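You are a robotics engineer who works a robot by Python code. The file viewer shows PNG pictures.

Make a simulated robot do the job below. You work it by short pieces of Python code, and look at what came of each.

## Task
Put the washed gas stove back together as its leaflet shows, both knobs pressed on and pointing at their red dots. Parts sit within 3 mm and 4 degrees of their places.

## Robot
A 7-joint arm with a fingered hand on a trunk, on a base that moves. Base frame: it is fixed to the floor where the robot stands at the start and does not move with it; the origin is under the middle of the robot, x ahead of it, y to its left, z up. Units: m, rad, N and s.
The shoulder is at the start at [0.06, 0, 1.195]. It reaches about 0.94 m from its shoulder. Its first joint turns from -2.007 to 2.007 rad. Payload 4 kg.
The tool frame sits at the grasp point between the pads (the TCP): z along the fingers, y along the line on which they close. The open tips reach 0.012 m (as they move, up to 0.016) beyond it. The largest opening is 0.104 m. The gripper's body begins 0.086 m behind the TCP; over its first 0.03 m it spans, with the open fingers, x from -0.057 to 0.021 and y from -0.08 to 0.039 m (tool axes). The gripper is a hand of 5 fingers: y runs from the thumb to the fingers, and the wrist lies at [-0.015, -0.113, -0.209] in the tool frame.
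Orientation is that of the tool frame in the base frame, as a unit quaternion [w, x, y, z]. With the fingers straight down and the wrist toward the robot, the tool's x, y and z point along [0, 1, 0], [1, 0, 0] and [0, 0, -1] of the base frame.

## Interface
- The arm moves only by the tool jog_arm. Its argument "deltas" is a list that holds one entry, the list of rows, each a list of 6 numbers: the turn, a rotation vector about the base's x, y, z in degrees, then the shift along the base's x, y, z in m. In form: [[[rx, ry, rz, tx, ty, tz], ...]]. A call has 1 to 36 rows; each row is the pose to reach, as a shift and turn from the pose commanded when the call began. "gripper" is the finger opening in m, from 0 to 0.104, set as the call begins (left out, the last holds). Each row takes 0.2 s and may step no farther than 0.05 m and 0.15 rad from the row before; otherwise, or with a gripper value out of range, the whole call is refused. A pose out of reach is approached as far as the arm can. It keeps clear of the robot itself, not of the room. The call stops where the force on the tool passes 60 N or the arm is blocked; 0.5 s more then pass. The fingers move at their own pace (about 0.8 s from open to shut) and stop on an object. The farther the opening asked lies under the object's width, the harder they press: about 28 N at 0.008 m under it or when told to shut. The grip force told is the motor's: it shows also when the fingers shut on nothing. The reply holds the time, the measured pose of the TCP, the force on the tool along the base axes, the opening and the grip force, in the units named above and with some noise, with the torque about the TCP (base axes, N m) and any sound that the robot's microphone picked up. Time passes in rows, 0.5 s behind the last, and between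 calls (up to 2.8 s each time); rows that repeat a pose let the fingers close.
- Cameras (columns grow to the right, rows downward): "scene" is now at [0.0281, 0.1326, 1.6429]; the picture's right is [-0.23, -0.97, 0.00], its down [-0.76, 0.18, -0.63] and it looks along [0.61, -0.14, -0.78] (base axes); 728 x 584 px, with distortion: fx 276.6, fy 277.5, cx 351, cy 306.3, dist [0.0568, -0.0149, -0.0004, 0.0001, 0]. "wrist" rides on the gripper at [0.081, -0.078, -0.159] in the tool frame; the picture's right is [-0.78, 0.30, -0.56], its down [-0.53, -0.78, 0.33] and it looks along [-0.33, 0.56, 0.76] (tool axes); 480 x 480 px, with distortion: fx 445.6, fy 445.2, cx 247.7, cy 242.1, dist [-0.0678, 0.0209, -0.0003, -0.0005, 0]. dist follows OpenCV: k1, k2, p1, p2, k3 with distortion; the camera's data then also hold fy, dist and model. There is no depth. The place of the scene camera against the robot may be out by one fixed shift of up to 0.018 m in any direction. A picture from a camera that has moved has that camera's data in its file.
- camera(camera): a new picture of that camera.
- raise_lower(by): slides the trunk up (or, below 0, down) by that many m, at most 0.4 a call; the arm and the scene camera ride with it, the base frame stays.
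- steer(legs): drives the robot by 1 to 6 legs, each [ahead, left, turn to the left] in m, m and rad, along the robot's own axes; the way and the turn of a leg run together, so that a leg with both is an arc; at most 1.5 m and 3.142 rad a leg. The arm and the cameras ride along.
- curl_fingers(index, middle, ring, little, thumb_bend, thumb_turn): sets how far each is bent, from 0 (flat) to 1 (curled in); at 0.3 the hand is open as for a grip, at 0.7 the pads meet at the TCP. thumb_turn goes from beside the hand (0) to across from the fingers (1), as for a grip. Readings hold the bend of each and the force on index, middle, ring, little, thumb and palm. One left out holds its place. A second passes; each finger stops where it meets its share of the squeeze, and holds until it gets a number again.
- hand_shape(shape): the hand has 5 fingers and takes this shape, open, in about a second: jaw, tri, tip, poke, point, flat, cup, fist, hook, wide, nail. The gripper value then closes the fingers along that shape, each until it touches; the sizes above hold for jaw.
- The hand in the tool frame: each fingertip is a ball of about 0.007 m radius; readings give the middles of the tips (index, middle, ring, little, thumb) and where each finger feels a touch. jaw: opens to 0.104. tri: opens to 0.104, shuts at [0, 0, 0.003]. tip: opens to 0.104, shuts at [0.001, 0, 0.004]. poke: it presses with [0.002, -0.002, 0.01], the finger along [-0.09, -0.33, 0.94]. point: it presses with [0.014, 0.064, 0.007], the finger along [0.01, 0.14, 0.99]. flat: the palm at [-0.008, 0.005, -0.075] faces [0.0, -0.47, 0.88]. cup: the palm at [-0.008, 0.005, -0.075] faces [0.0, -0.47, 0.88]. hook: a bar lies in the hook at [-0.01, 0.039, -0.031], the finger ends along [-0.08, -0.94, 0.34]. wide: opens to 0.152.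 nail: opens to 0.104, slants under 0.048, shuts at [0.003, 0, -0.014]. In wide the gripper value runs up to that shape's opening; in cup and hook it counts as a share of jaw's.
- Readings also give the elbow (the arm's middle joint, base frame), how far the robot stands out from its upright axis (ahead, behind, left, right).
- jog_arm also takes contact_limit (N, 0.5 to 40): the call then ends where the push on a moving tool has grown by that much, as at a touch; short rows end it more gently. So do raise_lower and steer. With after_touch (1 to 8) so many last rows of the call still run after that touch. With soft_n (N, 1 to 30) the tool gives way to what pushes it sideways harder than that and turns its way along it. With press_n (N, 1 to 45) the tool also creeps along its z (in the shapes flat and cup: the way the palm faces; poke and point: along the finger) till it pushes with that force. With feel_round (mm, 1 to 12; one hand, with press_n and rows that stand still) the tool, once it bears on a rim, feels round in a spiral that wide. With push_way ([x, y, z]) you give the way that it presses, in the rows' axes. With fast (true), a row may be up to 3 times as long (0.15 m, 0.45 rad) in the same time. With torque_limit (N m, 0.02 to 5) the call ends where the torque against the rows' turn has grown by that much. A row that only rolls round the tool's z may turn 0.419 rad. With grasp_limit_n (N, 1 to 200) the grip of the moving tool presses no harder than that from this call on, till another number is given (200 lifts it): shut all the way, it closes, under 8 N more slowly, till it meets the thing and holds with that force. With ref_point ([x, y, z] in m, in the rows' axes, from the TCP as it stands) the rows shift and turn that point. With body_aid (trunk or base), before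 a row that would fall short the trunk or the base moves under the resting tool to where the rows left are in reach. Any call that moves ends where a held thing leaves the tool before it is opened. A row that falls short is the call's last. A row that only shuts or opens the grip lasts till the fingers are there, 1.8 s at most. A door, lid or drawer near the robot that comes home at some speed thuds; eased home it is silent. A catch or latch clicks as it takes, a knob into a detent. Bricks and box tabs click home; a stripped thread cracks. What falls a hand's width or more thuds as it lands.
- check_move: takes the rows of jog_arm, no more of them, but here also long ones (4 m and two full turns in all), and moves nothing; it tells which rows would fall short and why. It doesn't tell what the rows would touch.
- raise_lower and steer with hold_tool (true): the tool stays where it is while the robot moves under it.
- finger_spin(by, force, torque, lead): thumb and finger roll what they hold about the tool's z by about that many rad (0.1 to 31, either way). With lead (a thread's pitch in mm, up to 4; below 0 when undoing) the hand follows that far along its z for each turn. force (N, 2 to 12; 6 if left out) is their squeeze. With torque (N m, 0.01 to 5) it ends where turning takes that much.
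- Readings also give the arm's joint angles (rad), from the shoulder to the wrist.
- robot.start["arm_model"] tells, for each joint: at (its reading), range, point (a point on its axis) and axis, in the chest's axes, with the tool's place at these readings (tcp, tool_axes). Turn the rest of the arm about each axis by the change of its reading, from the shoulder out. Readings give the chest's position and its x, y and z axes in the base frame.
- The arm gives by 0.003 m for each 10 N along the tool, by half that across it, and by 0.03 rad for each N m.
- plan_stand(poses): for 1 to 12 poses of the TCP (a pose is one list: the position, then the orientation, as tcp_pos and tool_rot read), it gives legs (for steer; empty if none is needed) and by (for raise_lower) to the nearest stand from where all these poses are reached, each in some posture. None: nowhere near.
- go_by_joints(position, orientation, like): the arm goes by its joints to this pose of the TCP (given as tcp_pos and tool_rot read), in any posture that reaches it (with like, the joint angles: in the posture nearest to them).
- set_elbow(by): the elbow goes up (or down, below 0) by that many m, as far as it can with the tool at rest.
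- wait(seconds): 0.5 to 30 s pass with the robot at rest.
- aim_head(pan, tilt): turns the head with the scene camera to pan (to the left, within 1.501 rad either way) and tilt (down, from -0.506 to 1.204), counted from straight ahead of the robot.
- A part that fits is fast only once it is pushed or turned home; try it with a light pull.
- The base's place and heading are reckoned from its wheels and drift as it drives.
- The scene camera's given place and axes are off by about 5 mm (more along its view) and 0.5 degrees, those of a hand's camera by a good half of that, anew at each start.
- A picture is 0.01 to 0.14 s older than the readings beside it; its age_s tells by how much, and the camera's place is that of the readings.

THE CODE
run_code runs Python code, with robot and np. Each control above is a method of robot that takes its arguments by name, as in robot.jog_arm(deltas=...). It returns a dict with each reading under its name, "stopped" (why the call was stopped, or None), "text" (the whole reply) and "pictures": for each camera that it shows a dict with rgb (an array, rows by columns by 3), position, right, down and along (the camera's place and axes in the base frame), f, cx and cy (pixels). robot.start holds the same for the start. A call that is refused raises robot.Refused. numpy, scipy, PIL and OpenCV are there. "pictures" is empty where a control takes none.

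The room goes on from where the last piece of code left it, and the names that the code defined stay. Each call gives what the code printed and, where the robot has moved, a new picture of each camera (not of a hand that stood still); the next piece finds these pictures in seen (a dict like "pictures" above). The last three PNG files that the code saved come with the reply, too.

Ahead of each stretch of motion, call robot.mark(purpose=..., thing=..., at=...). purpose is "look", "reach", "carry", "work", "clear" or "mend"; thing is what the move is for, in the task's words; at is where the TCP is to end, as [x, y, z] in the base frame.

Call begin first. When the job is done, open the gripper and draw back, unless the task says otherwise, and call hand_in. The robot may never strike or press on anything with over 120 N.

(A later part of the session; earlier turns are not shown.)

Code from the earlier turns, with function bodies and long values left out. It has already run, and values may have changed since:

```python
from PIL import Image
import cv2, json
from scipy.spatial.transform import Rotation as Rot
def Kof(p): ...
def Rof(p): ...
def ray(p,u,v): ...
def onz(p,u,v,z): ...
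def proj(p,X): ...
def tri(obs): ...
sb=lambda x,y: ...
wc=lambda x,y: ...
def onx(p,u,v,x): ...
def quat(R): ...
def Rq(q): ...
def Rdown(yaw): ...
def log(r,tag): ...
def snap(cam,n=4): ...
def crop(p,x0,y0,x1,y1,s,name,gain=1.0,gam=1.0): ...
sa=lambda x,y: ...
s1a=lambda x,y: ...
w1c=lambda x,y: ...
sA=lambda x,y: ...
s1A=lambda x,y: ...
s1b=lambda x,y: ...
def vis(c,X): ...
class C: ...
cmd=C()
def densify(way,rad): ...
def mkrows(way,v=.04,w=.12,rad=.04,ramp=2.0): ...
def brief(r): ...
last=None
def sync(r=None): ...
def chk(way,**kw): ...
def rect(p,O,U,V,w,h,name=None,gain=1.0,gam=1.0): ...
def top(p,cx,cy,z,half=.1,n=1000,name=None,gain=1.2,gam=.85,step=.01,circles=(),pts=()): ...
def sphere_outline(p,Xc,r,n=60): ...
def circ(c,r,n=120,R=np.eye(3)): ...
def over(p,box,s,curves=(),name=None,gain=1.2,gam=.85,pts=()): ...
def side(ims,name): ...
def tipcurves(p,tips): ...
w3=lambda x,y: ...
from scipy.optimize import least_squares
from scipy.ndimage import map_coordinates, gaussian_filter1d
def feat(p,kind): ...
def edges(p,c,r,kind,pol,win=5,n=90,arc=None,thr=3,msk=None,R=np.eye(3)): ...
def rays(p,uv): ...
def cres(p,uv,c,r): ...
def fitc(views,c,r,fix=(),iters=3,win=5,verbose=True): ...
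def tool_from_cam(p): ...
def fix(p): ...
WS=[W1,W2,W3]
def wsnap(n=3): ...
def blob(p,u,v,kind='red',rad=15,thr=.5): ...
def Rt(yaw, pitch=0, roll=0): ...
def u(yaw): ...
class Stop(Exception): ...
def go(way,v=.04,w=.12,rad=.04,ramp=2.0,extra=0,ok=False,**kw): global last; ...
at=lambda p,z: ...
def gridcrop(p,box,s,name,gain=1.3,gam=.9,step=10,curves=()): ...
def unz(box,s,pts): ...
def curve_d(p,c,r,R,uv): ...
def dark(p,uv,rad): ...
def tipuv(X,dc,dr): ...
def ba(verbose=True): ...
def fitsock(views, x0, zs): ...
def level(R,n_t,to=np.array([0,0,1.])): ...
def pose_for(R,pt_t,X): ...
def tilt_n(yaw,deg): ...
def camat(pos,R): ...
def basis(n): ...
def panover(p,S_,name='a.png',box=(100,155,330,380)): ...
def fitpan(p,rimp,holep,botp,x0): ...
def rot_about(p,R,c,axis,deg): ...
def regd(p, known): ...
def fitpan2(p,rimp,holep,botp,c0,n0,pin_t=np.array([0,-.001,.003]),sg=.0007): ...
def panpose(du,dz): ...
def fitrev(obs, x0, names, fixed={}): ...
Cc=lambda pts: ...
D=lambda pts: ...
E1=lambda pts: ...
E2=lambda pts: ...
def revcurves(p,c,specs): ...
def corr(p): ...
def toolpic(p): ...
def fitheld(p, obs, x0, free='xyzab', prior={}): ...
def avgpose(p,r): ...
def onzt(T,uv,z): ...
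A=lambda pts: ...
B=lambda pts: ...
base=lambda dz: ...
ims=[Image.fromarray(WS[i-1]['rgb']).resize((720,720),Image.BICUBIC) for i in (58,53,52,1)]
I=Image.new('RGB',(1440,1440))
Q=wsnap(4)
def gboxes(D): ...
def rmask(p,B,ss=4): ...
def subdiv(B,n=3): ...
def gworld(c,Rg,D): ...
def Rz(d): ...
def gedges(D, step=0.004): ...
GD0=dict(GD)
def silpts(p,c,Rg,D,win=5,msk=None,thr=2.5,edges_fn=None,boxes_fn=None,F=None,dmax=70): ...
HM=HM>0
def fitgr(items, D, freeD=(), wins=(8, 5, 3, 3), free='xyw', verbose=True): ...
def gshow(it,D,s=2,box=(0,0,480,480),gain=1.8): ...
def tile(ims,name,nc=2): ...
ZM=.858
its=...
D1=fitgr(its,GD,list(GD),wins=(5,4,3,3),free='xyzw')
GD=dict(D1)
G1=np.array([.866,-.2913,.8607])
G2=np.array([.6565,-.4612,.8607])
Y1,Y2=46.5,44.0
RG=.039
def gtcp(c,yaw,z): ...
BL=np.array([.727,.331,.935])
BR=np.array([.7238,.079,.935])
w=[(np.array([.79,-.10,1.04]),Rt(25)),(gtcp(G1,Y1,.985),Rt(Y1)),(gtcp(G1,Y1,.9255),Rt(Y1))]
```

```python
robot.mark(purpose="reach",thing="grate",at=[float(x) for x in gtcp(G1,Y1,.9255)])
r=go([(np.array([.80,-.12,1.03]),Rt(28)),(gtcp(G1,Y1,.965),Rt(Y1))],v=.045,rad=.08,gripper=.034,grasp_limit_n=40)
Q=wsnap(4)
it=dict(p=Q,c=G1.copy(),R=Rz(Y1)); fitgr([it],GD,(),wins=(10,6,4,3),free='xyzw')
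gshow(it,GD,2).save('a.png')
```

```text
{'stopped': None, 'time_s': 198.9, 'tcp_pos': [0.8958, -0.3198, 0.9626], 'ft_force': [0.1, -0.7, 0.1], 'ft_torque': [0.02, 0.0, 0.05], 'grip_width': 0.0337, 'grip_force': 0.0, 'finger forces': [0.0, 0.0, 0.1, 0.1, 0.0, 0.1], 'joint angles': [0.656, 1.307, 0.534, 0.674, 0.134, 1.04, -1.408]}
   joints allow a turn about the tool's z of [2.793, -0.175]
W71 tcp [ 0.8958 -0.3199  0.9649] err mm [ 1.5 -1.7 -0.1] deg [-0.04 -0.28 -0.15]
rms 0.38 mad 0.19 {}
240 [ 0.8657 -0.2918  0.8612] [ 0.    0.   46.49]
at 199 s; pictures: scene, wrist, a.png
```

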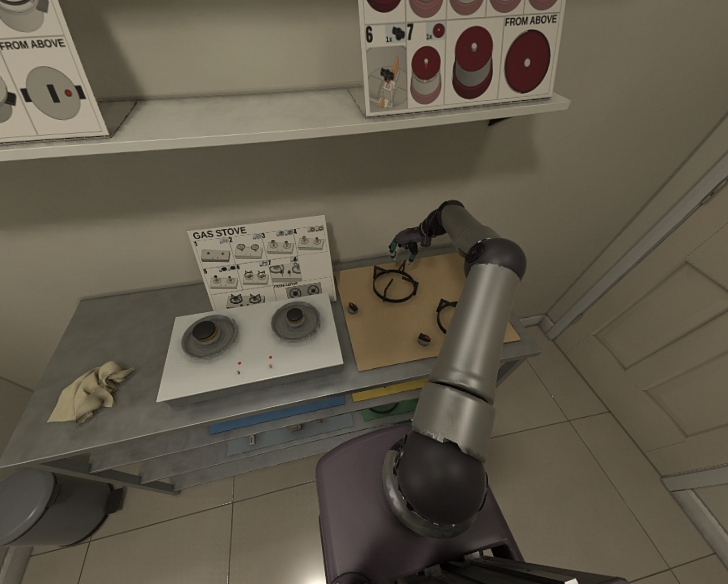

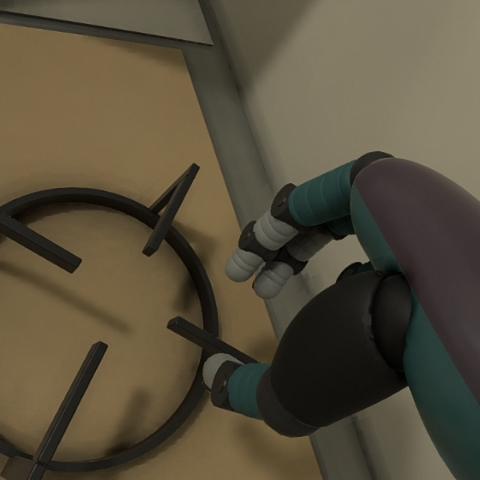

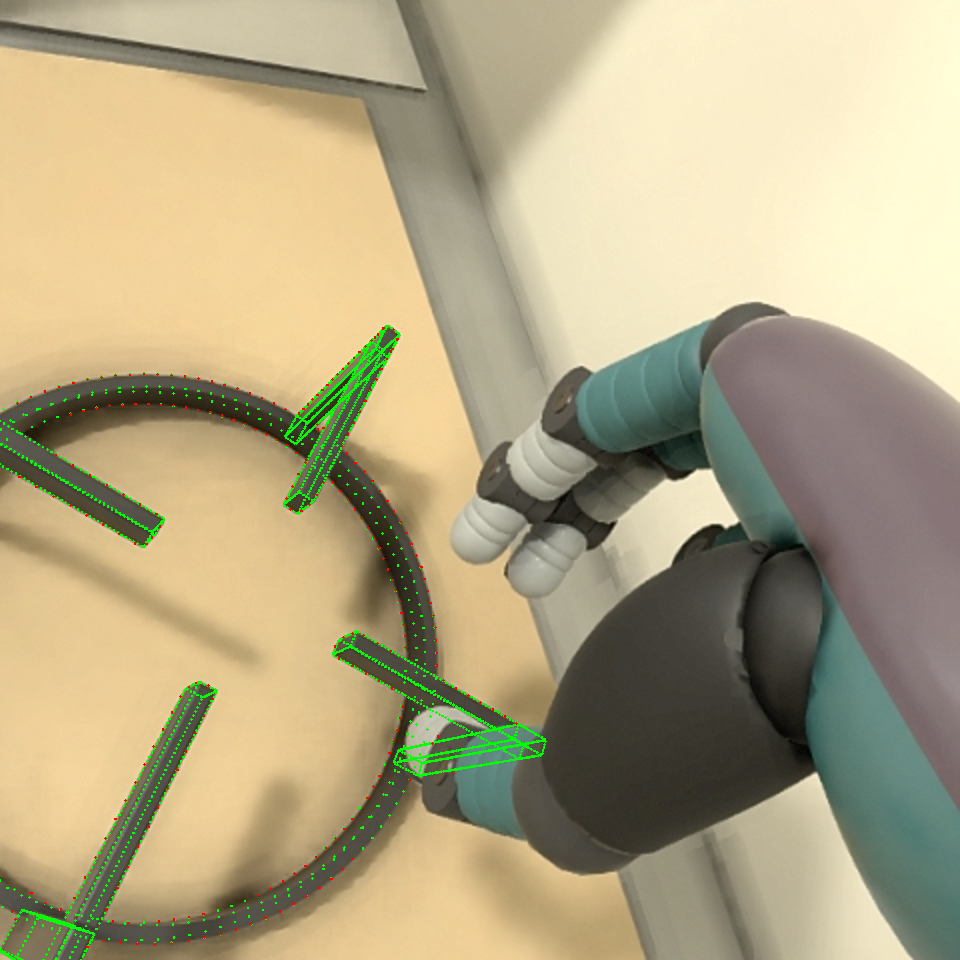

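```python
print(last['text'])
c=it['c']; zt=c[2]+GD['H']-GD['ha']/2+.0035
tgt=gtcp(c,Y1,zt)-corr(Q); print(tgt)
r=go([(tgt,Rt(Y1))],v=.02,contact_limit=6)
r=robot.jog_arm(deltas=[[[0]*6]],gripper=0.0); brief(r); print(r['text'])
Q=wsnap(4)
it=dict(p=Q,c=c.copy(),R=Rz(Y1)); fitgr([it],GD,(),wins=(10,6,4,3),free='xyzabw')
def ingrip(it):
    t,R=it['p']['tool']; ct=R.T@(it['c']-t); Rgt=R.T@it['R']; print('in tool',ct,Rot.from_matrix(Rgt).as_euler('xyz',degrees=True).round(2)); return ct,Rgt
ct,Rgt=ingrip(it)
gshow(it,GD,2).save('a.png')
```

```text
time_s: 198.9
tcp_pos: [0.8958, -0.3198, 0.9626]
tool_rot: [0.001, 0.372, 0.928, 0.001]
ft_force: [0.1, -0.7, 0.1]
ft_torque: [0.02, 0.0, 0.05]
grip_width: 0.0337
grip_force: 0.0
shape: tri
bend: [0.57, 0.57, 0.95, 0.96, 0.57, 1.0]
finger forces: [0.0, 0.0, 0.1, 0.1, 0.0, 0.1]
fingertips: [[0.0084, 0.0247, 0.0036], [-0.0086, 0.024, 0.0038], [-0.0254, -0.0073, -0.0559], [-0.0358, -0.0079, -0.0619], [0.0, -0.0248, 0.0034]]
joint angles: [0.656, 1.307, 0.534, 0.674, 0.134, 1.04, -1.408]
elbow: [0.5083, -0.3127, 1.2815]
joints allow a turn about the tool's z of: [2.793, -0.175]
trunk travel left (down, up): [-0.773, 0.217]
robot x, y, heading: [0.1786, -0.1069, 0.003]
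stands out: [0.775, 0.276, 0.276, 0.375]
chest position: [0.1811, -0.1061, 1.1933]
chest axes: [[1.0, 0.006, -0.0021], [-0.006, 1.0, 0.0006], [0.0021, -0.0006, 1.0]]
head pan, tilt: [-0.229, 0.894]
[ 0.8924 -0.3169  0.9264]
{'stopped': None, 'time_s': 201.8, 'tcp_pos': [0.8909, -0.3166, 0.9257], 'ft_force': [0.1, -0.4, -0.2], 'ft_torque': [-0.01, 0.0, -0.02], 'grip_width': 0.0337, 'grip_force': 0.0, 'finger forces': [0.0, 0.0, 0.0, 0.0, 0.0, 0.0], 'joint angles': [0.663, 1.356, 0.536, 0.7, 0.134, 0.983, -1.445]}
   joints allow a turn about the tool's z of [2.793, -0.349]
{'stopped': None, 'time_s': 203.7, 'tcp_pos': [0.8909, -0.3169, 0.9253], 'ft_force': [0.2, -0.1, -0.1], 'ft_torque': [0.06, -0.04, 0.0], 'grip_width': 0.0027, 'grip_force': 28.1, 'finger forces': [14.7, 11.6, 0.0, 0.0, 25.4, 0.0], 'joint angles': [0.663, 1.356, 0.538, 0.7, 0.136, 0.983, -1.447]}
   mean force [0.32, 0.04, 0.18]
   touch [[0.0061, 0.0023, 0.0027], [-0.007, 0.002, 0.0011], None, None, [-0.0001, -0.0028, 0.0014]]
   joints allow a turn about the tool's z of [2.793, -0.349]
time_s: 203.7
tcp_pos: [0.8909, -0.3169, 0.9253]
tool_rot: [0.001, 0.373, 0.928, 0.001]
ft_force: [0.2, -0.1, -0.1]
mean force: [0.32, 0.04, 0.18]
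ft_torque: [0.06, -0.04, 0.0]
grip_width: 0.0027
grip_force: 28.1
shape: tri
bend: [0.7, 0.71, 0.98, 0.99, 0.68, 1.0]
finger forces: [14.7, 11.6, 0.0, 0.0, 25.4, 0.0]
fingertips: [[0.0064, 0.0058, 0.0044], [-0.0073, 0.0065, 0.0021], [-0.0243, -0.0075, -0.0591], [-0.036, -0.0083, -0.0654], [-0.0005, -0.0075, 0.003]]
touch: [[0.0061, 0.0023, 0.0027], [-0.007, 0.002, 0.0011], -, -, [-0.0001, -0.0028, 0.0014]]
joint angles: [0.663, 1.356, 0.538, 0.7, 0.136, 0.983, -1.447]
elbow: [0.5108, -0.3144, 1.2677]
joints allow a turn about the tool's z of: [2.793, -0.349]
trunk travel left (down, up): [-0.773, 0.217]
robot x, y, heading: [0.1786, -0.107, 0.003]
stands out: [0.771, 0.276, 0.276, 0.373]
chest position: [0.1813, -0.1062, 1.1932]
chest axes: [[1.0, 0.0059, -0.0023], [-0.0059, 1.0, 0.0007], [0.0023, -0.0006, 1.0]]
head pan, tilt: [-0.229, 0.894]
W72 tcp [ 0.8899 -0.3176  0.9266] err mm [-2.5 -0.7  0.3] deg [ 0.1  -0.17 -0.15]
rms 0.61 mad 0.18 {}
192 [ 0.8637 -0.2937  0.861 ] [-0.16 -0.08 45.82]
in tool [ 0.0355 -0.001   0.0656] [179.89  -0.11  90.53]
at 204 s; pictures: scene, wrist, a.png
```

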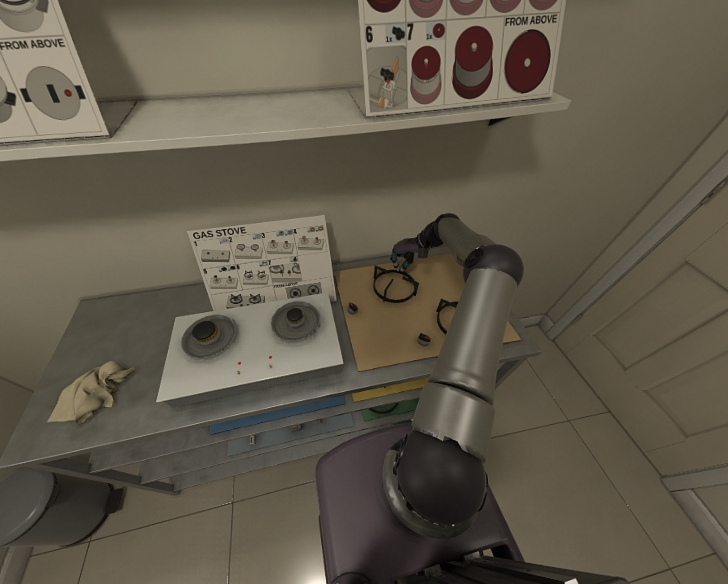

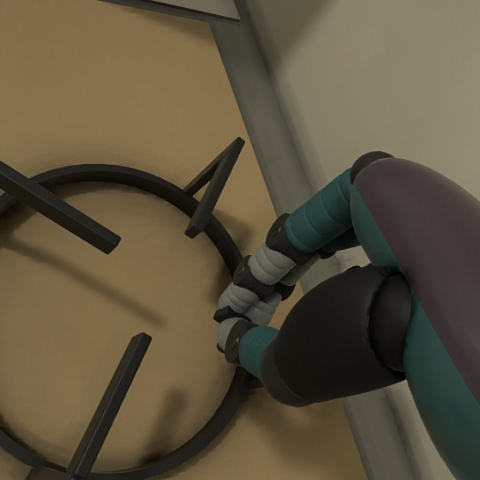

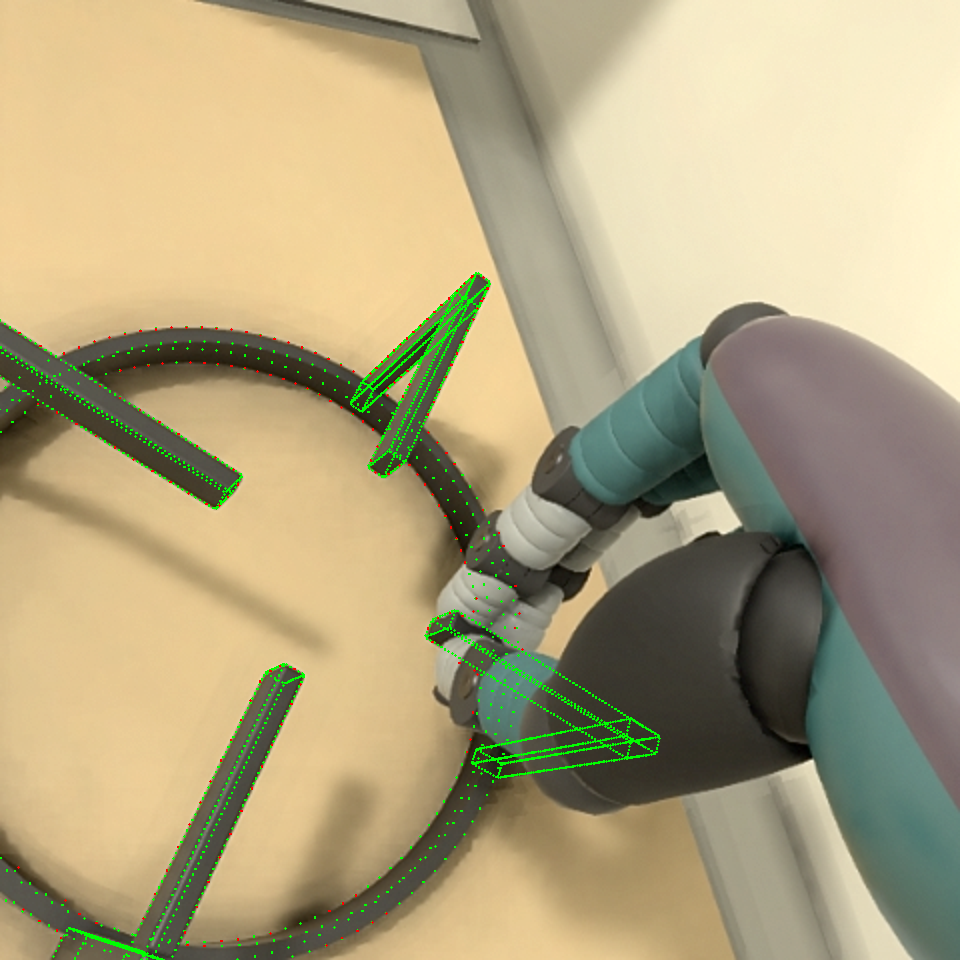

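```python
robot.mark(purpose="carry",thing="grate",at=[float(x) for x in gtcp(BL,44.2,1.001)])
r=go([(cmd.p+[0,0,.016],cmd.R)],v=.006,extra=2)
Q=wsnap(4)
def heldfit(Q,ct,Rgt,wins=(14,10,6,4,3),show=True):
    t,R=Q['tool']; it=dict(p=Q,c=t+R@ct,R=R@Rgt); fitgr([it],GD,(),wins=wins,free='xyzabw'); a,b=ingrip(it)
    if show: gshow(it,GD,2).save('a.png')
    return it,a,b
it,ct,Rgt=heldfit(Q,ct,Rgt,wins=(20,14,10,6,4,3))
```

```text
{'stopped': None, 'time_s': 205.5, 'tcp_pos': [0.8929, -0.315, 0.9407], 'ft_force': [0.3, 0.2, -3.1], 'ft_torque': [-0.07, -0.08, -0.02], 'grip_width': 0.0012, 'grip_force': 28.3, 'finger forces': [13.0, 11.6, 0.0, 0.0, 24.5, 0.0], 'joint angles': [0.66, 1.33, 0.536, 0.705, 0.136, 0.995, -1.431]}
   mean force [-0.06, -0.07, -3.48]
   touch [[0.0078, 0.0019, 0.0042], [-0.0096, 0.0019, 0.0025], None, None, [0.0002, -0.0036, 0.0018]]
   joints allow a turn about the tool's z of [2.793, -0.349]
W73 tcp [ 0.8932 -0.3156  0.9417] err mm [ 0.7  1.4 -0.6] deg [-0.05 -0.31 -0.13]
rms 0.56 mad 0.19 {}
179 [ 0.8714 -0.299   0.8717] [-7.48  2.29 44.48]
in tool [ 0.0275 -0.0032  0.0699] [172.77  -2.48  91.88]
at 206 s; pictures: scene, wrist, a.png
```

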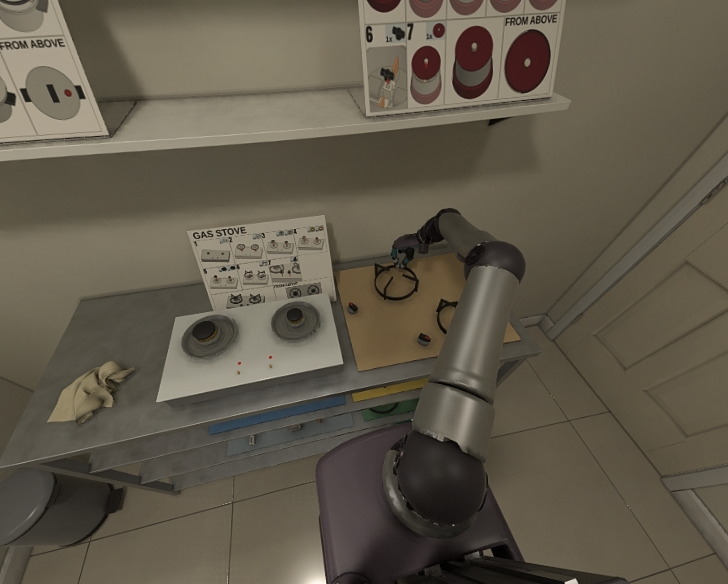

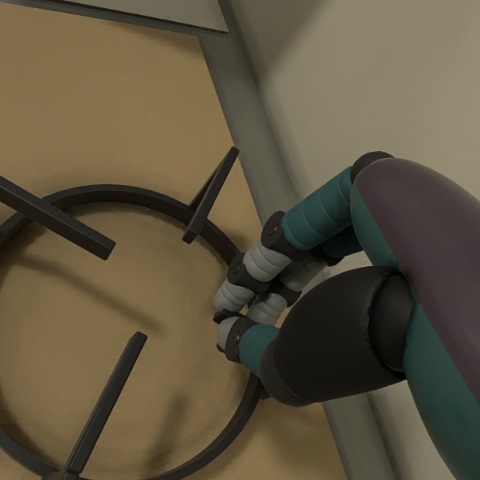

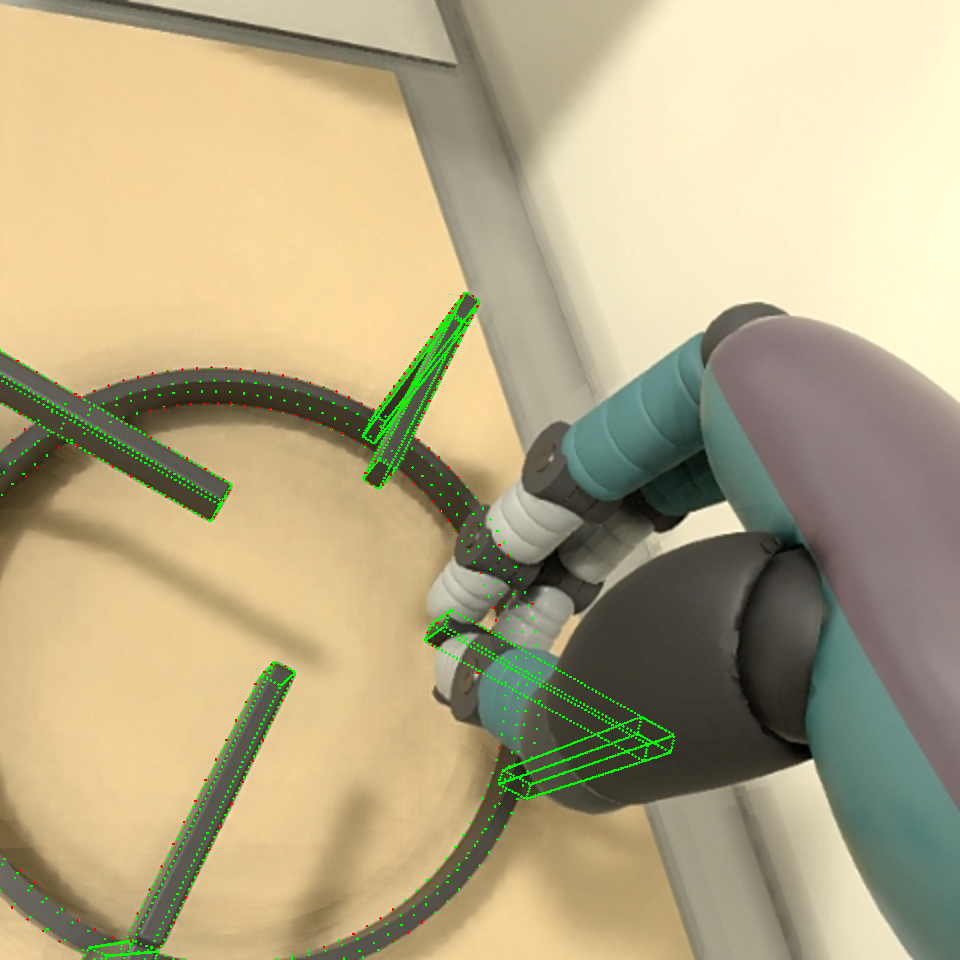

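```python
print(last['text'])
def armin(ct,Rgt):
    for z in (GD['H'],GD['H']-GD['ha']):
        print([ (ct+Rgt@np.array([0,-r_,z])).round(4) for r_ in (GD['a0'],GD['a0']+.02)])
armin(ct,Rgt)
r=robot.wait(seconds=1.5); brief(r)
Q=wsnap(4)
it,ct,Rgt=heldfit(Q,ct,Rgt,wins=(6,4,3),show=False); armin(ct,Rgt)
for tc in r['touch']:
    if tc is not None: print((Rgt.T@(np.array(tc)-ct)).round(4))
tile([gridcrop(WS[71],(190,250,310,370),6,None,gain=2),gridcrop(Q,(190,250,310,370),6,None,gain=2)],'a.png')
```

```text
time_s: 205.5
tcp_pos: [0.8929, -0.315, 0.9407]
tool_rot: [0.003, 0.372, 0.928, 0.001]
ft_force: [0.3, 0.2, -3.1]
mean force: [-0.06, -0.07, -3.48]
ft_torque: [-0.07, -0.08, -0.02]
grip_width: 0.0012
grip_force: 28.3
shape: tri
bend: [0.7, 0.71, 1.0, 1.0, 0.68, 1.0]
finger forces: [13.0, 11.6, 0.0, 0.0, 24.5, 0.0]
fingertips: [[0.0073, 0.006, 0.0042], [-0.0093, 0.0062, 0.0027], [-0.0247, -0.0055, -0.0645], [-0.0373, -0.0054, -0.0712], [-0.0005, -0.0075, 0.003]]
touch: [[0.0078, 0.0019, 0.0042], [-0.0096, 0.0019, 0.0025], -, -, [0.0002, -0.0036, 0.0018]]
joint angles: [0.66, 1.33, 0.536, 0.705, 0.136, 0.995, -1.431]
elbow: [0.5077, -0.3129, 1.2778]
joints allow a turn about the tool's z of: [2.793, -0.349]
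trunk travel left (down, up): [-0.773, 0.217]
robot x, y, heading: [0.1786, -0.1069, 0.003]
stands out: [0.773, 0.276, 0.276, 0.371]
chest position: [0.1815, -0.1062, 1.1933]
chest axes: [[1.0, 0.006, -0.0024], [-0.006, 1.0, 0.0007], [0.0024, -0.0007, 1.0]]
head pan, tilt: [-0.229, 0.894]
[array([ 0.0097, -0.0008,  0.0005]), array([-0.0102, -0.0013, -0.002 ])]
[array([ 0.0084, -0.0013,  0.0107]), array([-0.0114, -0.0018,  0.0082])]
{'stopped': None, 'time_s': 207.0, 'tcp_pos': [0.8918, -0.3159, 0.9409], 'ft_force': [0.4, 0.3, -1.9], 'ft_torque': [0.04, -0.1, -0.03], 'grip_width': 0.0012, 'grip_force': 28.1, 'finger forces': [0.1, 19.8, 0.0, 0.0, 34.3, 0.0], 'joint angles': [0.66, 1.332, 0.538, 0.7, 0.136, 0.998, -1.431]}
   mean force [-0.08, 0.11, -3.02]
   touch [None, [-0.0077, 0.0048, 0.0044], None, None, [-0.0024, -0.0013, 0.0008]]
W74 tcp [ 0.8922 -0.3155  0.9419] err mm [-0.3  1.5 -0.5] deg [ 0.05 -0.3  -0.16]
rms 1.18 mad 0.71 {}
67 [ 0.8705 -0.3009  0.8787] [-0.23  3.18 47.79]
in tool [ 0.0259 -0.0047  0.0631] [179.96  -3.42  88.53]
[array([-0.0003, -0.0001, -0.0035]), array([-0.0203,  0.0005, -0.0035])]
[array([-0.0003, -0.0007,  0.0067]), array([-0.0203, -0.0002,  0.0067])]
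[ 0.0051 -0.0339  0.0591]
[-0.001  -0.0284  0.0623]
at 207 s; pictures: scene, wrist, a.png
```

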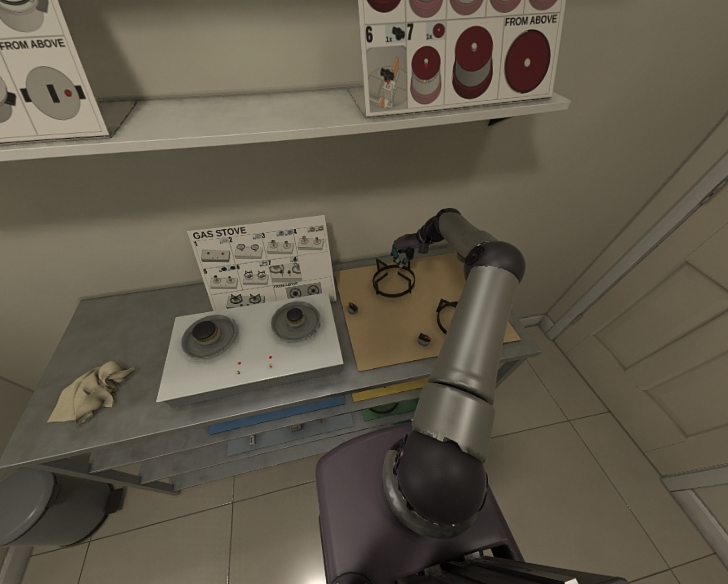

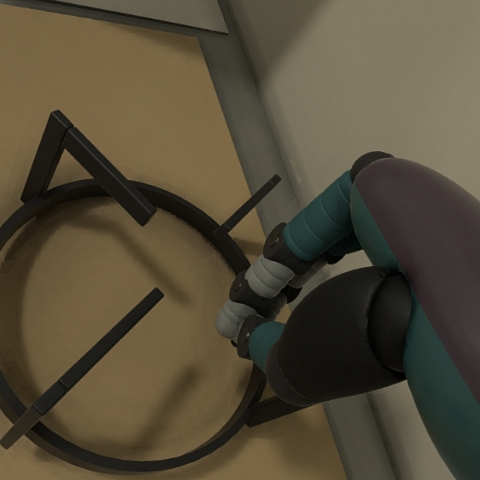

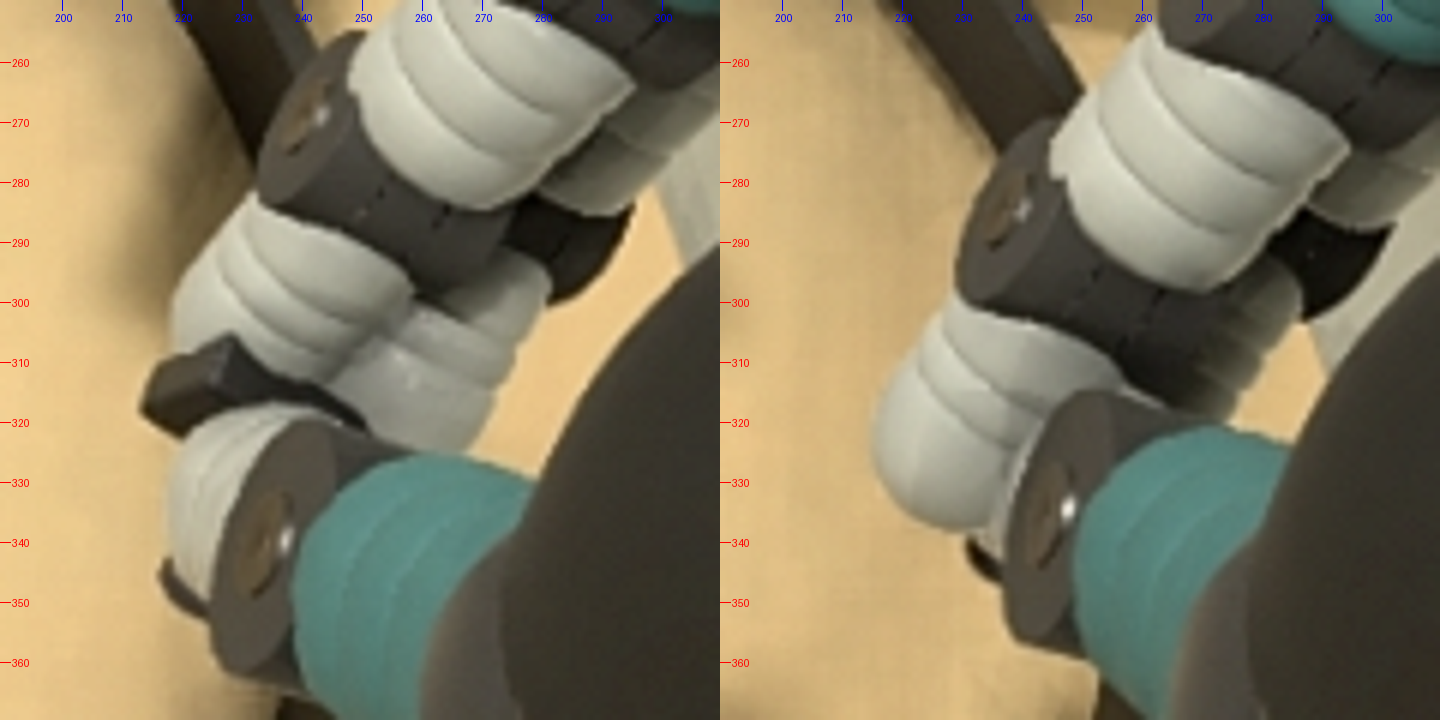

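```python
t,R=Q['tool']; best=None
for dy in (-28,-22,-16):
  for tl in (-6,-10):
    Rg=Rz(46+dy)@Rot.from_euler('x',tl,degrees=True).as_matrix()
    c=t+R@np.array([-.004,0.001,.003])-Rg@np.array([0,-.039,.062])
    it=dict(p=Q,c=c,R=Rg); fitgr([it],GD,(),wins=(24,16,10,6,4,3),free='xyzabw')
    if best is None or len(it['ob'][0])>len(best['ob'][0]): best=it
it=best; ct,Rgt=ingrip(it); armin(ct,Rgt); gshow(it,GD,2).save('a.png')
print('lowest',(gboxes(GD).reshape(-1,3)@it['R'].T+it['c'])[:,2].min())
```

```text
rms 1.34 mad 1.08 {}
145 [ 0.8793 -0.2948  0.8673] [-3.76  4.8  21.45]
rms 0.62 mad 0.24 {}
240 [ 0.877  -0.2943  0.8735] [-6.5   7.54 26.75]
rms 0.62 mad 0.24 {}
245 [ 0.877  -0.2943  0.8735] [-6.49  7.54 26.76]
rms 0.62 mad 0.24 {}
244 [ 0.877  -0.2943  0.8735] [-6.5   7.54 26.76]
rms 0.62 mad 0.25 {}
249 [ 0.877  -0.2943  0.8735] [-6.49  7.54 26.76]
rms 0.62 mad 0.24 {}
243 [ 0.877  -0.2943  0.8735] [-6.5   7.54 26.76]
in tool [0.0258 0.0046 0.0683] [173.59  -7.83 109.56]
[array([ 0.0049,  0.0072, -0.0003]), array([-0.0139,  0.0008, -0.0025])]
[array([0.0043, 0.0055, 0.0098]), array([-0.0145, -0.0009,  0.0076])]
lowest 0.8598086908125142
at 207 s; pictures: a.png
```

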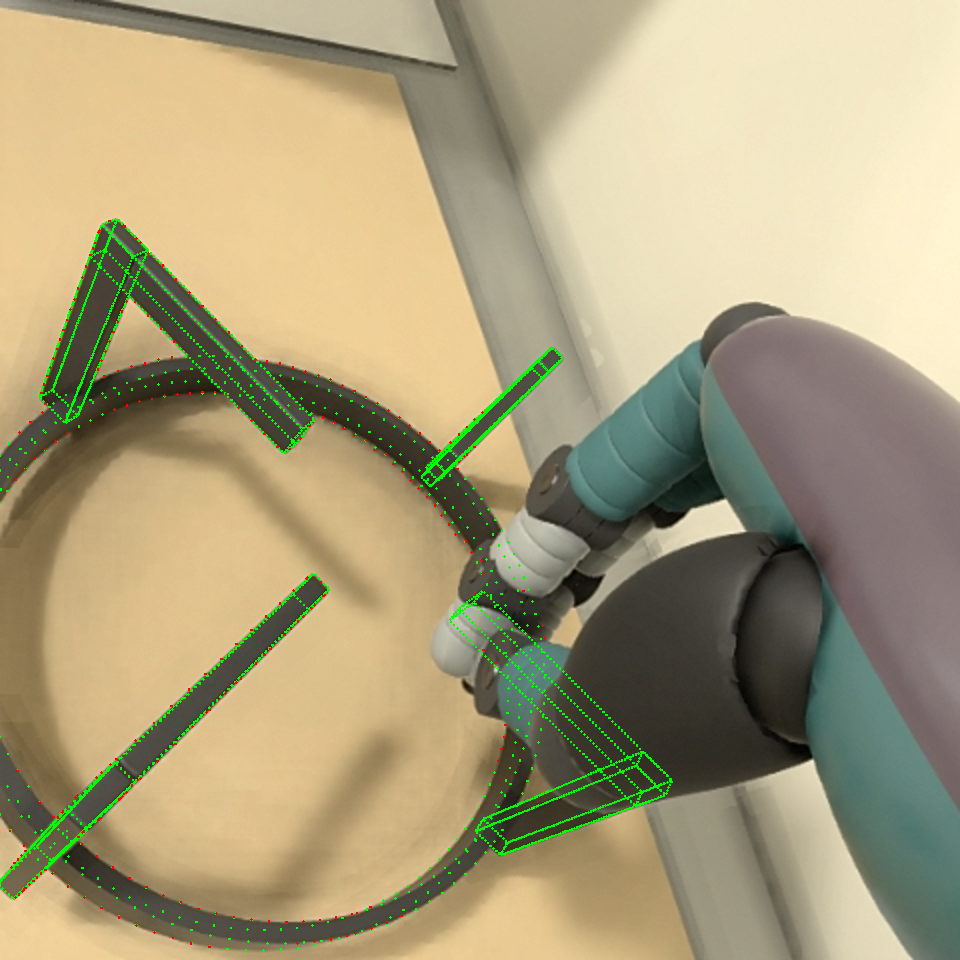

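```python
V=gboxes(GD).reshape(-1,3)@it['R'].T+it['c']; low=V[V[:,2].argmin()]
Rl=level(it['R'],np.array([0,0,1.]))@it['R'].T
t,R=Q['tool']; pp=t+R@np.array([-.005,.002,.003]); d=low+Rl@(pp-low)-pp; print(low,d)
robot.mark(purpose="mend",thing="grate",at=[float(x) for x in cmd.p+d])
d[2]=max(d[2],-.0165)
r=go([(cmd.p+d,cmd.R)],v=.008,contact_limit=8,ok=True)
r=robot.jog_arm(deltas=[[[0]*6]],gripper=0.036); brief(r)
Q=wsnap(4)
Rg=Rl@it['R']; c=low+Rl@(it['c']-low); c[2]=.861
it=dict(p=Q,c=c,R=Rg); fitgr([it],GD,(),wins=(24,16,10,6,4,3),free='xyzabw'); ct,Rgt=ingrip(it); armin(ct,Rgt); gshow(it,GD,2).save('a.png')
```

```text
[ 0.9082 -0.2224  0.8598] [-0.0047 -0.0114 -0.0171]
{'stopped': None, 'time_s': 208.6, 'tcp_pos': [0.8899, -0.3269, 0.9256], 'ft_force': [-1.4, 2.3, -1.3], 'ft_torque': [0.07, -0.06, -0.01], 'grip_width': 0.0002, 'grip_force': 27.9, 'finger forces': [0.1, 20.3, 0.1, 0.0, 34.1, 0.1], 'joint angles': [0.674, 1.368, 0.538, 0.672, 0.136, 1.005, -1.459]}
   touch [None, [-0.0078, 0.0033, 0.0038], None, None, [-0.0022, -0.002, 0.0007]]
   joints allow a turn about the tool's z of [2.793, -0.175]
{'stopped': None, 'time_s': 210.3, 'tcp_pos': [0.8881, -0.3272, 0.9238], 'ft_force': [-0.1, -0.7, -0.1], 'ft_torque': [0.01, 0.01, 0.0], 'grip_width': 0.0364, 'grip_force': 0.0, 'finger forces': [0.0, 0.0, 0.0, 0.1, 0.0, 0.0], 'joint angles': [0.674, 1.367, 0.536, 0.675, 0.134, 1.004, -1.457]}
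   mean force [-0.59, 0.1, 0.37]
   joints allow a turn about the tool's z of [2.793, -0.175]
W75 tcp [ 0.8869 -0.3269  0.9236] err mm [-0.9  1.4 -2.3] deg [ 0.19 -0.19 -0.21]
rms 0.62 mad 0.2 {}
248 [ 0.8846 -0.29    0.8587] [-0.04 -0.13 27.99]
in tool [0.0271 0.0248 0.065 ] [179.88  -0.13 108.29]
[array([ 0.0022,  0.0167, -0.0017]), array([-0.0168,  0.0104, -0.0017])]
[array([0.0022, 0.0167, 0.0086]), array([-0.0168,  0.0104,  0.0085])]
at 210 s; pictures: scene, wrist, a.png
```

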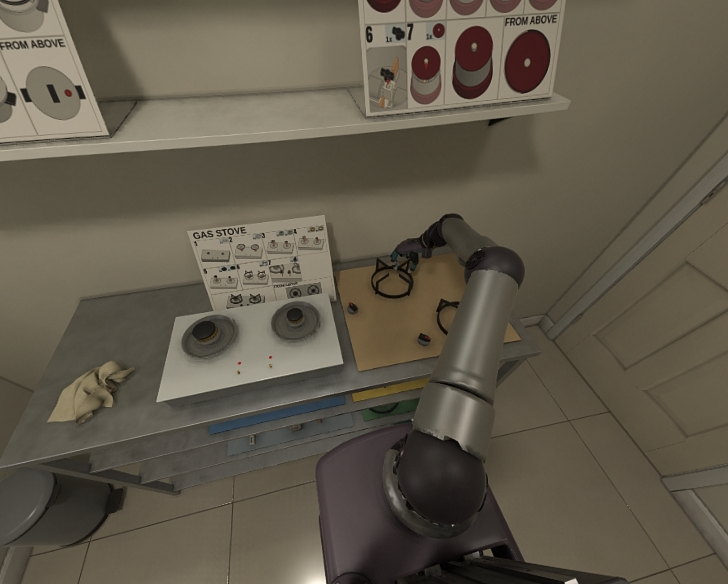

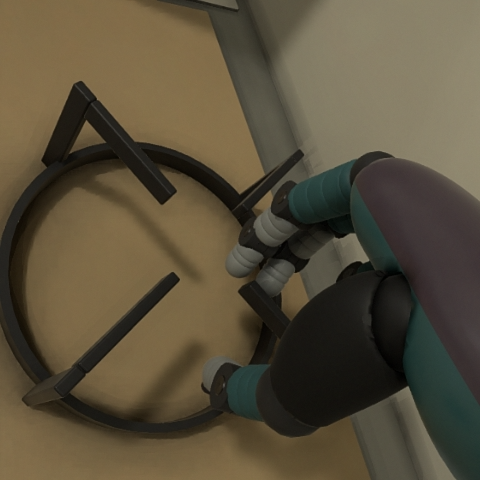

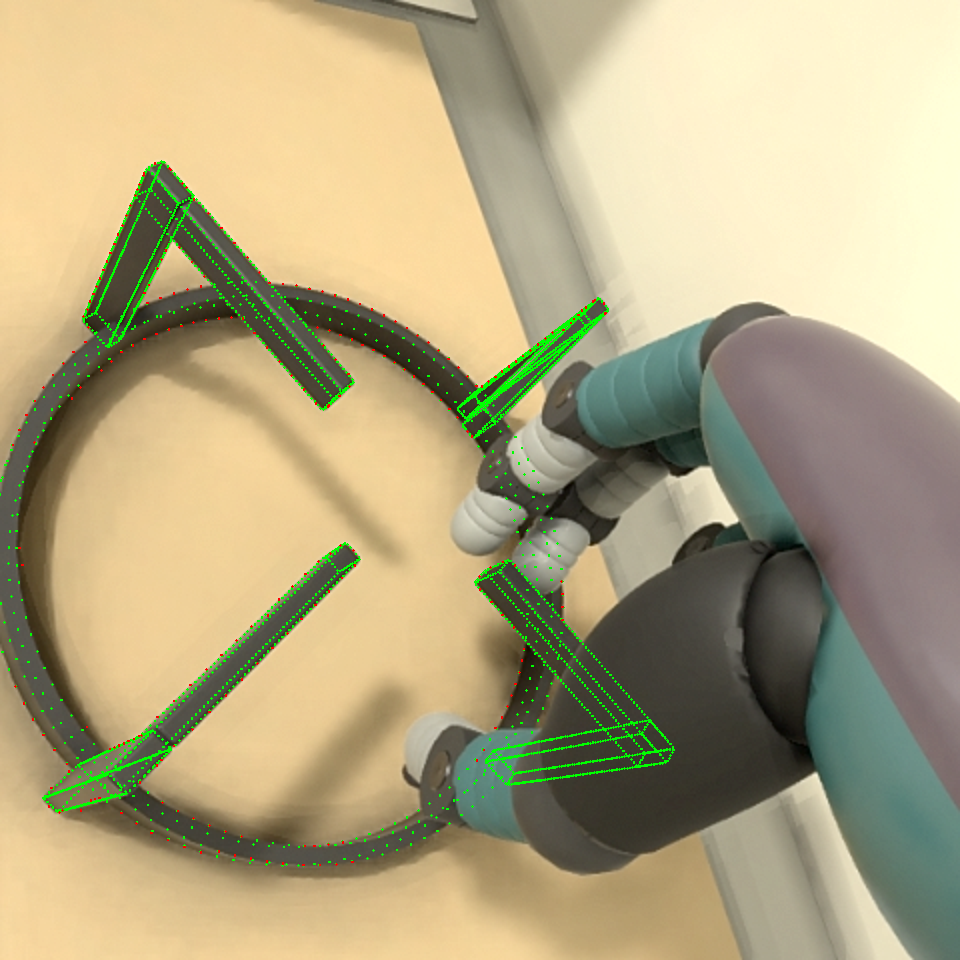

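```python
RG=.045
c=it['c']; yw=28.0; e=corr(Q)
tgt=gtcp(c,yw,c[2]+.065)-e
mid=cmd.p+.35*(tgt-cmd.p)+.005*u(40)
robot.mark(purpose="mend",thing="grate",at=[float(x) for x in tgt])
r=go([(mid,Rt(40)),(tgt,Rt(yw+.2))],v=.012,w=.1,rad=.01)
Q=wsnap(3)
it=dict(p=Q,c=c.copy(),R=Rz(yw)); fitgr([it],GD,(),wins=(14,10,6,4,3),free='xyzabw'); ct,Rgt=ingrip(it); armin(ct,Rgt)
if abs(ct[0]-RG)<.003 and abs(ct[1])<.004:
    r=robot.jog_arm(deltas=[[[0]*6]],gripper=0.0); print(r['text'])
    Q=wsnap(3); it,ct,Rgt=heldfit(Q,ct,Rgt,wins=(10,6,4,3)); armin(ct,Rgt)
```

```text
{'stopped': None, 'time_s': 211.9, 'tcp_pos': [0.9047, -0.3301, 0.9271], 'ft_force': [-0.3, 0.3, 0.5], 'ft_torque': [-0.01, 0.0, 0.0], 'grip_width': 0.0358, 'grip_force': 0.0, 'finger forces': [0.1, 0.1, 0.0, 0.0, 0.0, 0.0], 'joint angles': [0.656, 1.299, 0.469, 0.808, 0.175, 0.745, -1.194]}
   joints allow a turn about the tool's z of [2.269, -0.349]
W76 tcp [ 0.9067 -0.3297  0.9263] err mm [0.  1.4 0.3] deg [ 0.33 -0.14  0.01]
rms 0.51 mad 0.18 {}
218 [ 0.8864 -0.2902  0.8605] [-0.09 -0.03 27.94]
in tool [0.0441 0.0004 0.066 ] [179.69  -0.25  90.27]
[array([ 0.0181,  0.0006, -0.0008]), array([-0.0019,  0.0005, -0.0009])]
[array([0.0181, 0.0006, 0.0094]), array([-0.0019,  0.0005,  0.0093])]
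time_s: 213.8
tcp_pos: [0.9045, -0.3301, 0.9267]
tool_rot: [-0.001, 0.514, 0.858, 0.004]
ft_force: [-1.2, 1.1, 0.4]
mean force: [0.36, 0.21, 0.29]
ft_torque: [0.08, -0.03, 0.0]
grip_width: 0.0001
grip_force: 28.5
shape: tri
bend: [0.7, 0.71, 0.97, 0.98, 0.69, 1.0]
finger forces: [14.2, 11.3, 0.1, 0.1, 25.9, 0.0]
fingertips: [[0.0069, 0.0063, 0.0037], [-0.0078, 0.0056, 0.0027], [-0.0252, -0.0069, -0.059], [-0.0359, -0.0083, -0.0654], [-0.0003, -0.0078, 0.0023]]
touch: [[0.0072, 0.0009, 0.0037], [-0.0078, 0.001, 0.0024], -, -, [0.0001, -0.0046, 0.0015]]
joint angles: [0.658, 1.299, 0.469, 0.808, 0.175, 0.745, -1.194]
elbow: [0.5073, -0.31, 1.2859]
joints allow a turn about the tool's z of: [2.269, -0.349]
trunk travel left (down, up): [-0.773, 0.217]
robot x, y, heading: [0.1786, -0.1069, 0.003]
stands out: [0.777, 0.276, 0.276, 0.359]
chest position: [0.181, -0.106, 1.1933]
chest axes: [[1.0, 0.006, -0.002], [-0.006, 1.0, 0.0005], [0.002, -0.0005, 1.0]]
head pan, tilt: [-0.229, 0.894]
W77 tcp [ 0.9065 -0.3297  0.9259] err mm [-0.1  1.4 -0.1] deg [ 0.35 -0.14 -0.03]
rms 0.6 mad 0.19 {}
198 [ 0.8847 -0.291   0.8605] [-0.06 -0.01 27.33]
in tool [ 0.0441 -0.0013  0.0656] [179.7   -0.28  90.85]
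[array([ 0.0181, -0.0014, -0.0012]), array([-0.0019, -0.0017, -0.0013])]
[array([ 0.018 , -0.0014,  0.009 ]), array([-0.002 , -0.0017,  0.0089])]
at 214 s; pictures: scene, wrist, a.png
```

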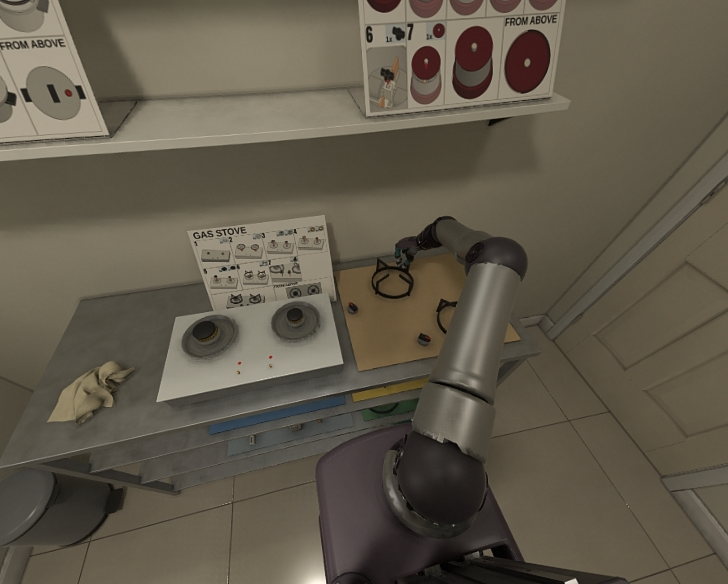

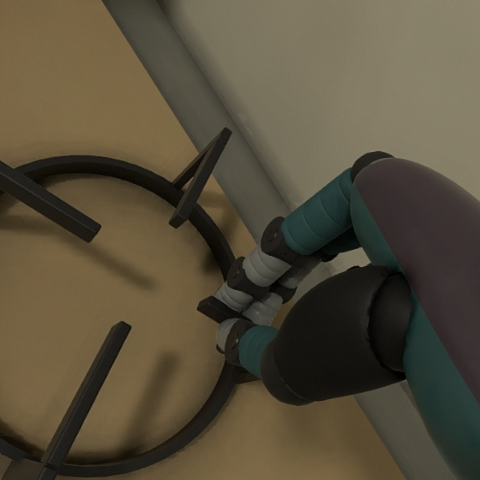

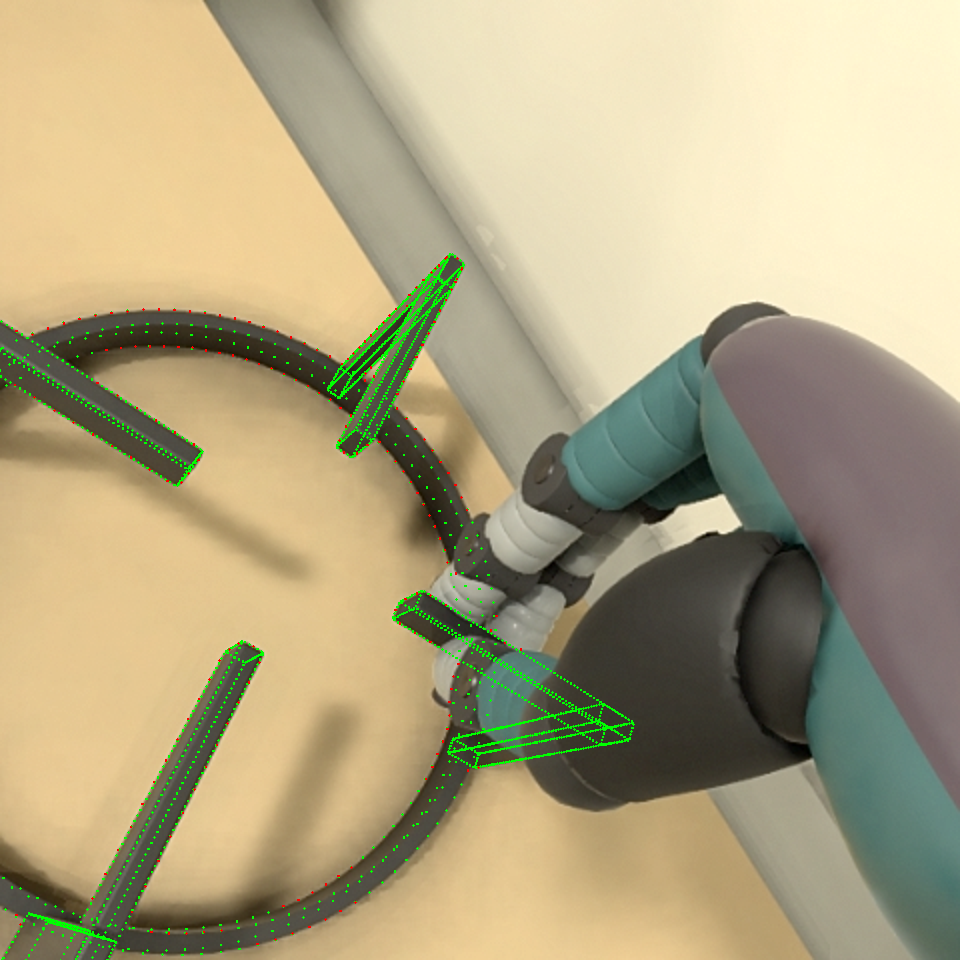

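```python
robot.mark(purpose="reach",thing="grate",at=[float(x) for x in cmd.p])
r=robot.curl_fingers(ring=0.77); print(r['text'])
```

```text
time_s: 214.8
tcp_pos: [0.9049, -0.3304, 0.9269]
tool_rot: [-0.001, 0.513, 0.858, 0.005]
ft_force: [-0.3, -0.2, -0.5]
mean force: [-0.48, 0.49, 0.55]
ft_torque: [0.07, -0.01, -0.03]
grip_width: 0.0012
grip_force: 26.1
shape: fingers
bend: [0.69, 0.71, 0.89, 1.0, 0.69, 1.0]
finger forces: [15.3, 10.9, 0.0, 0.0, 26.4, 0.1]
fingertips: [[0.0094, 0.0049, 0.0044], [-0.0074, 0.0052, 0.0025], [-0.0254, -0.0096, -0.0431], [-0.0363, -0.0082, -0.0672], [-0.0003, -0.0078, 0.0023]]
touch: [[0.0099, 0.0016, 0.005], [-0.0079, 0.0017, 0.0031], -, -, [-0.0003, -0.0043, 0.0024]]
joint angles: [0.658, 1.299, 0.469, 0.806, 0.175, 0.744, -1.194]
elbow: [0.5073, -0.31, 1.2859]
trunk travel left (down, up): [-0.773, 0.217]
robot x, y, heading: [0.1786, -0.107, 0.003]
stands out: [0.777, 0.276, 0.276, 0.359]
chest position: [0.181, -0.1061, 1.1933]
chest axes: [[1.0, 0.006, -0.002], [-0.006, 1.0, 0.0005], [0.002, -0.0005, 1.0]]
head pan, tilt: [-0.229, 0.894]
at 215 s; pictures: scene, wrist
```

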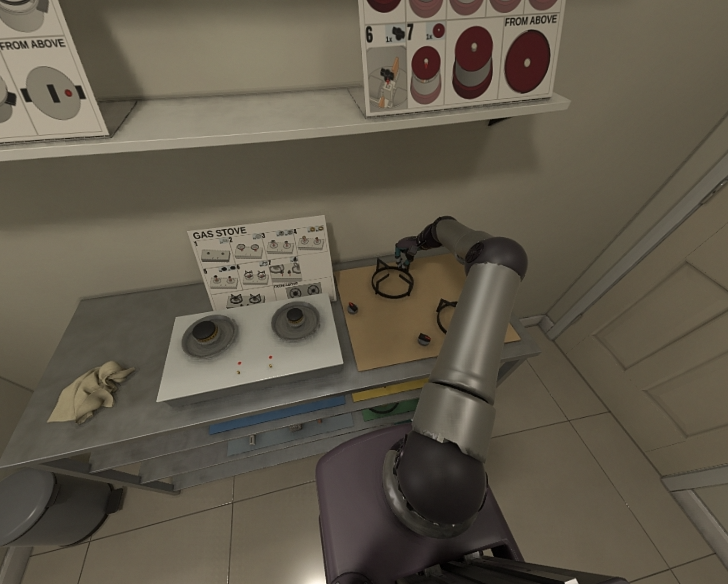

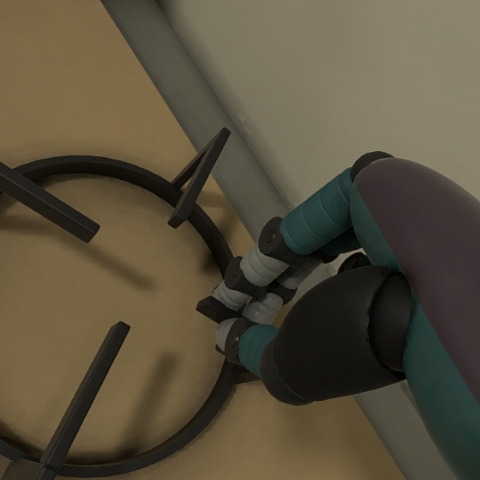

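```python
r=robot.wait(seconds=0.5)
def fing(r):
    print(r['time_s'],r['bend'],r['finger forces'],r['grip_force'],r.get('mean force')); print(r['fingertips']); print(r.get('touch'))
fing(r)
```

```text
215.3 [0.69, 0.71, 0.88, 1.0, 0.69, 1.0] [15.3, 11.1, 0.0, 0.0, 26.4, 0.0] 26.1 [-0.2, 0.25, 0.61]
[[0.0094, 0.0049, 0.0044], [-0.0074, 0.0052, 0.0025], [-0.0254, -0.0096, -0.0431], [-0.0363, -0.0082, -0.0672], [-0.0003, -0.0078, 0.0023]]
[[0.0094, 0.0012, 0.0054], [-0.0085, 0.0012, 0.0031], None, None, [-0.0004, -0.0033, 0.0021]]
at 215 s; pictures: scene, wrist
```

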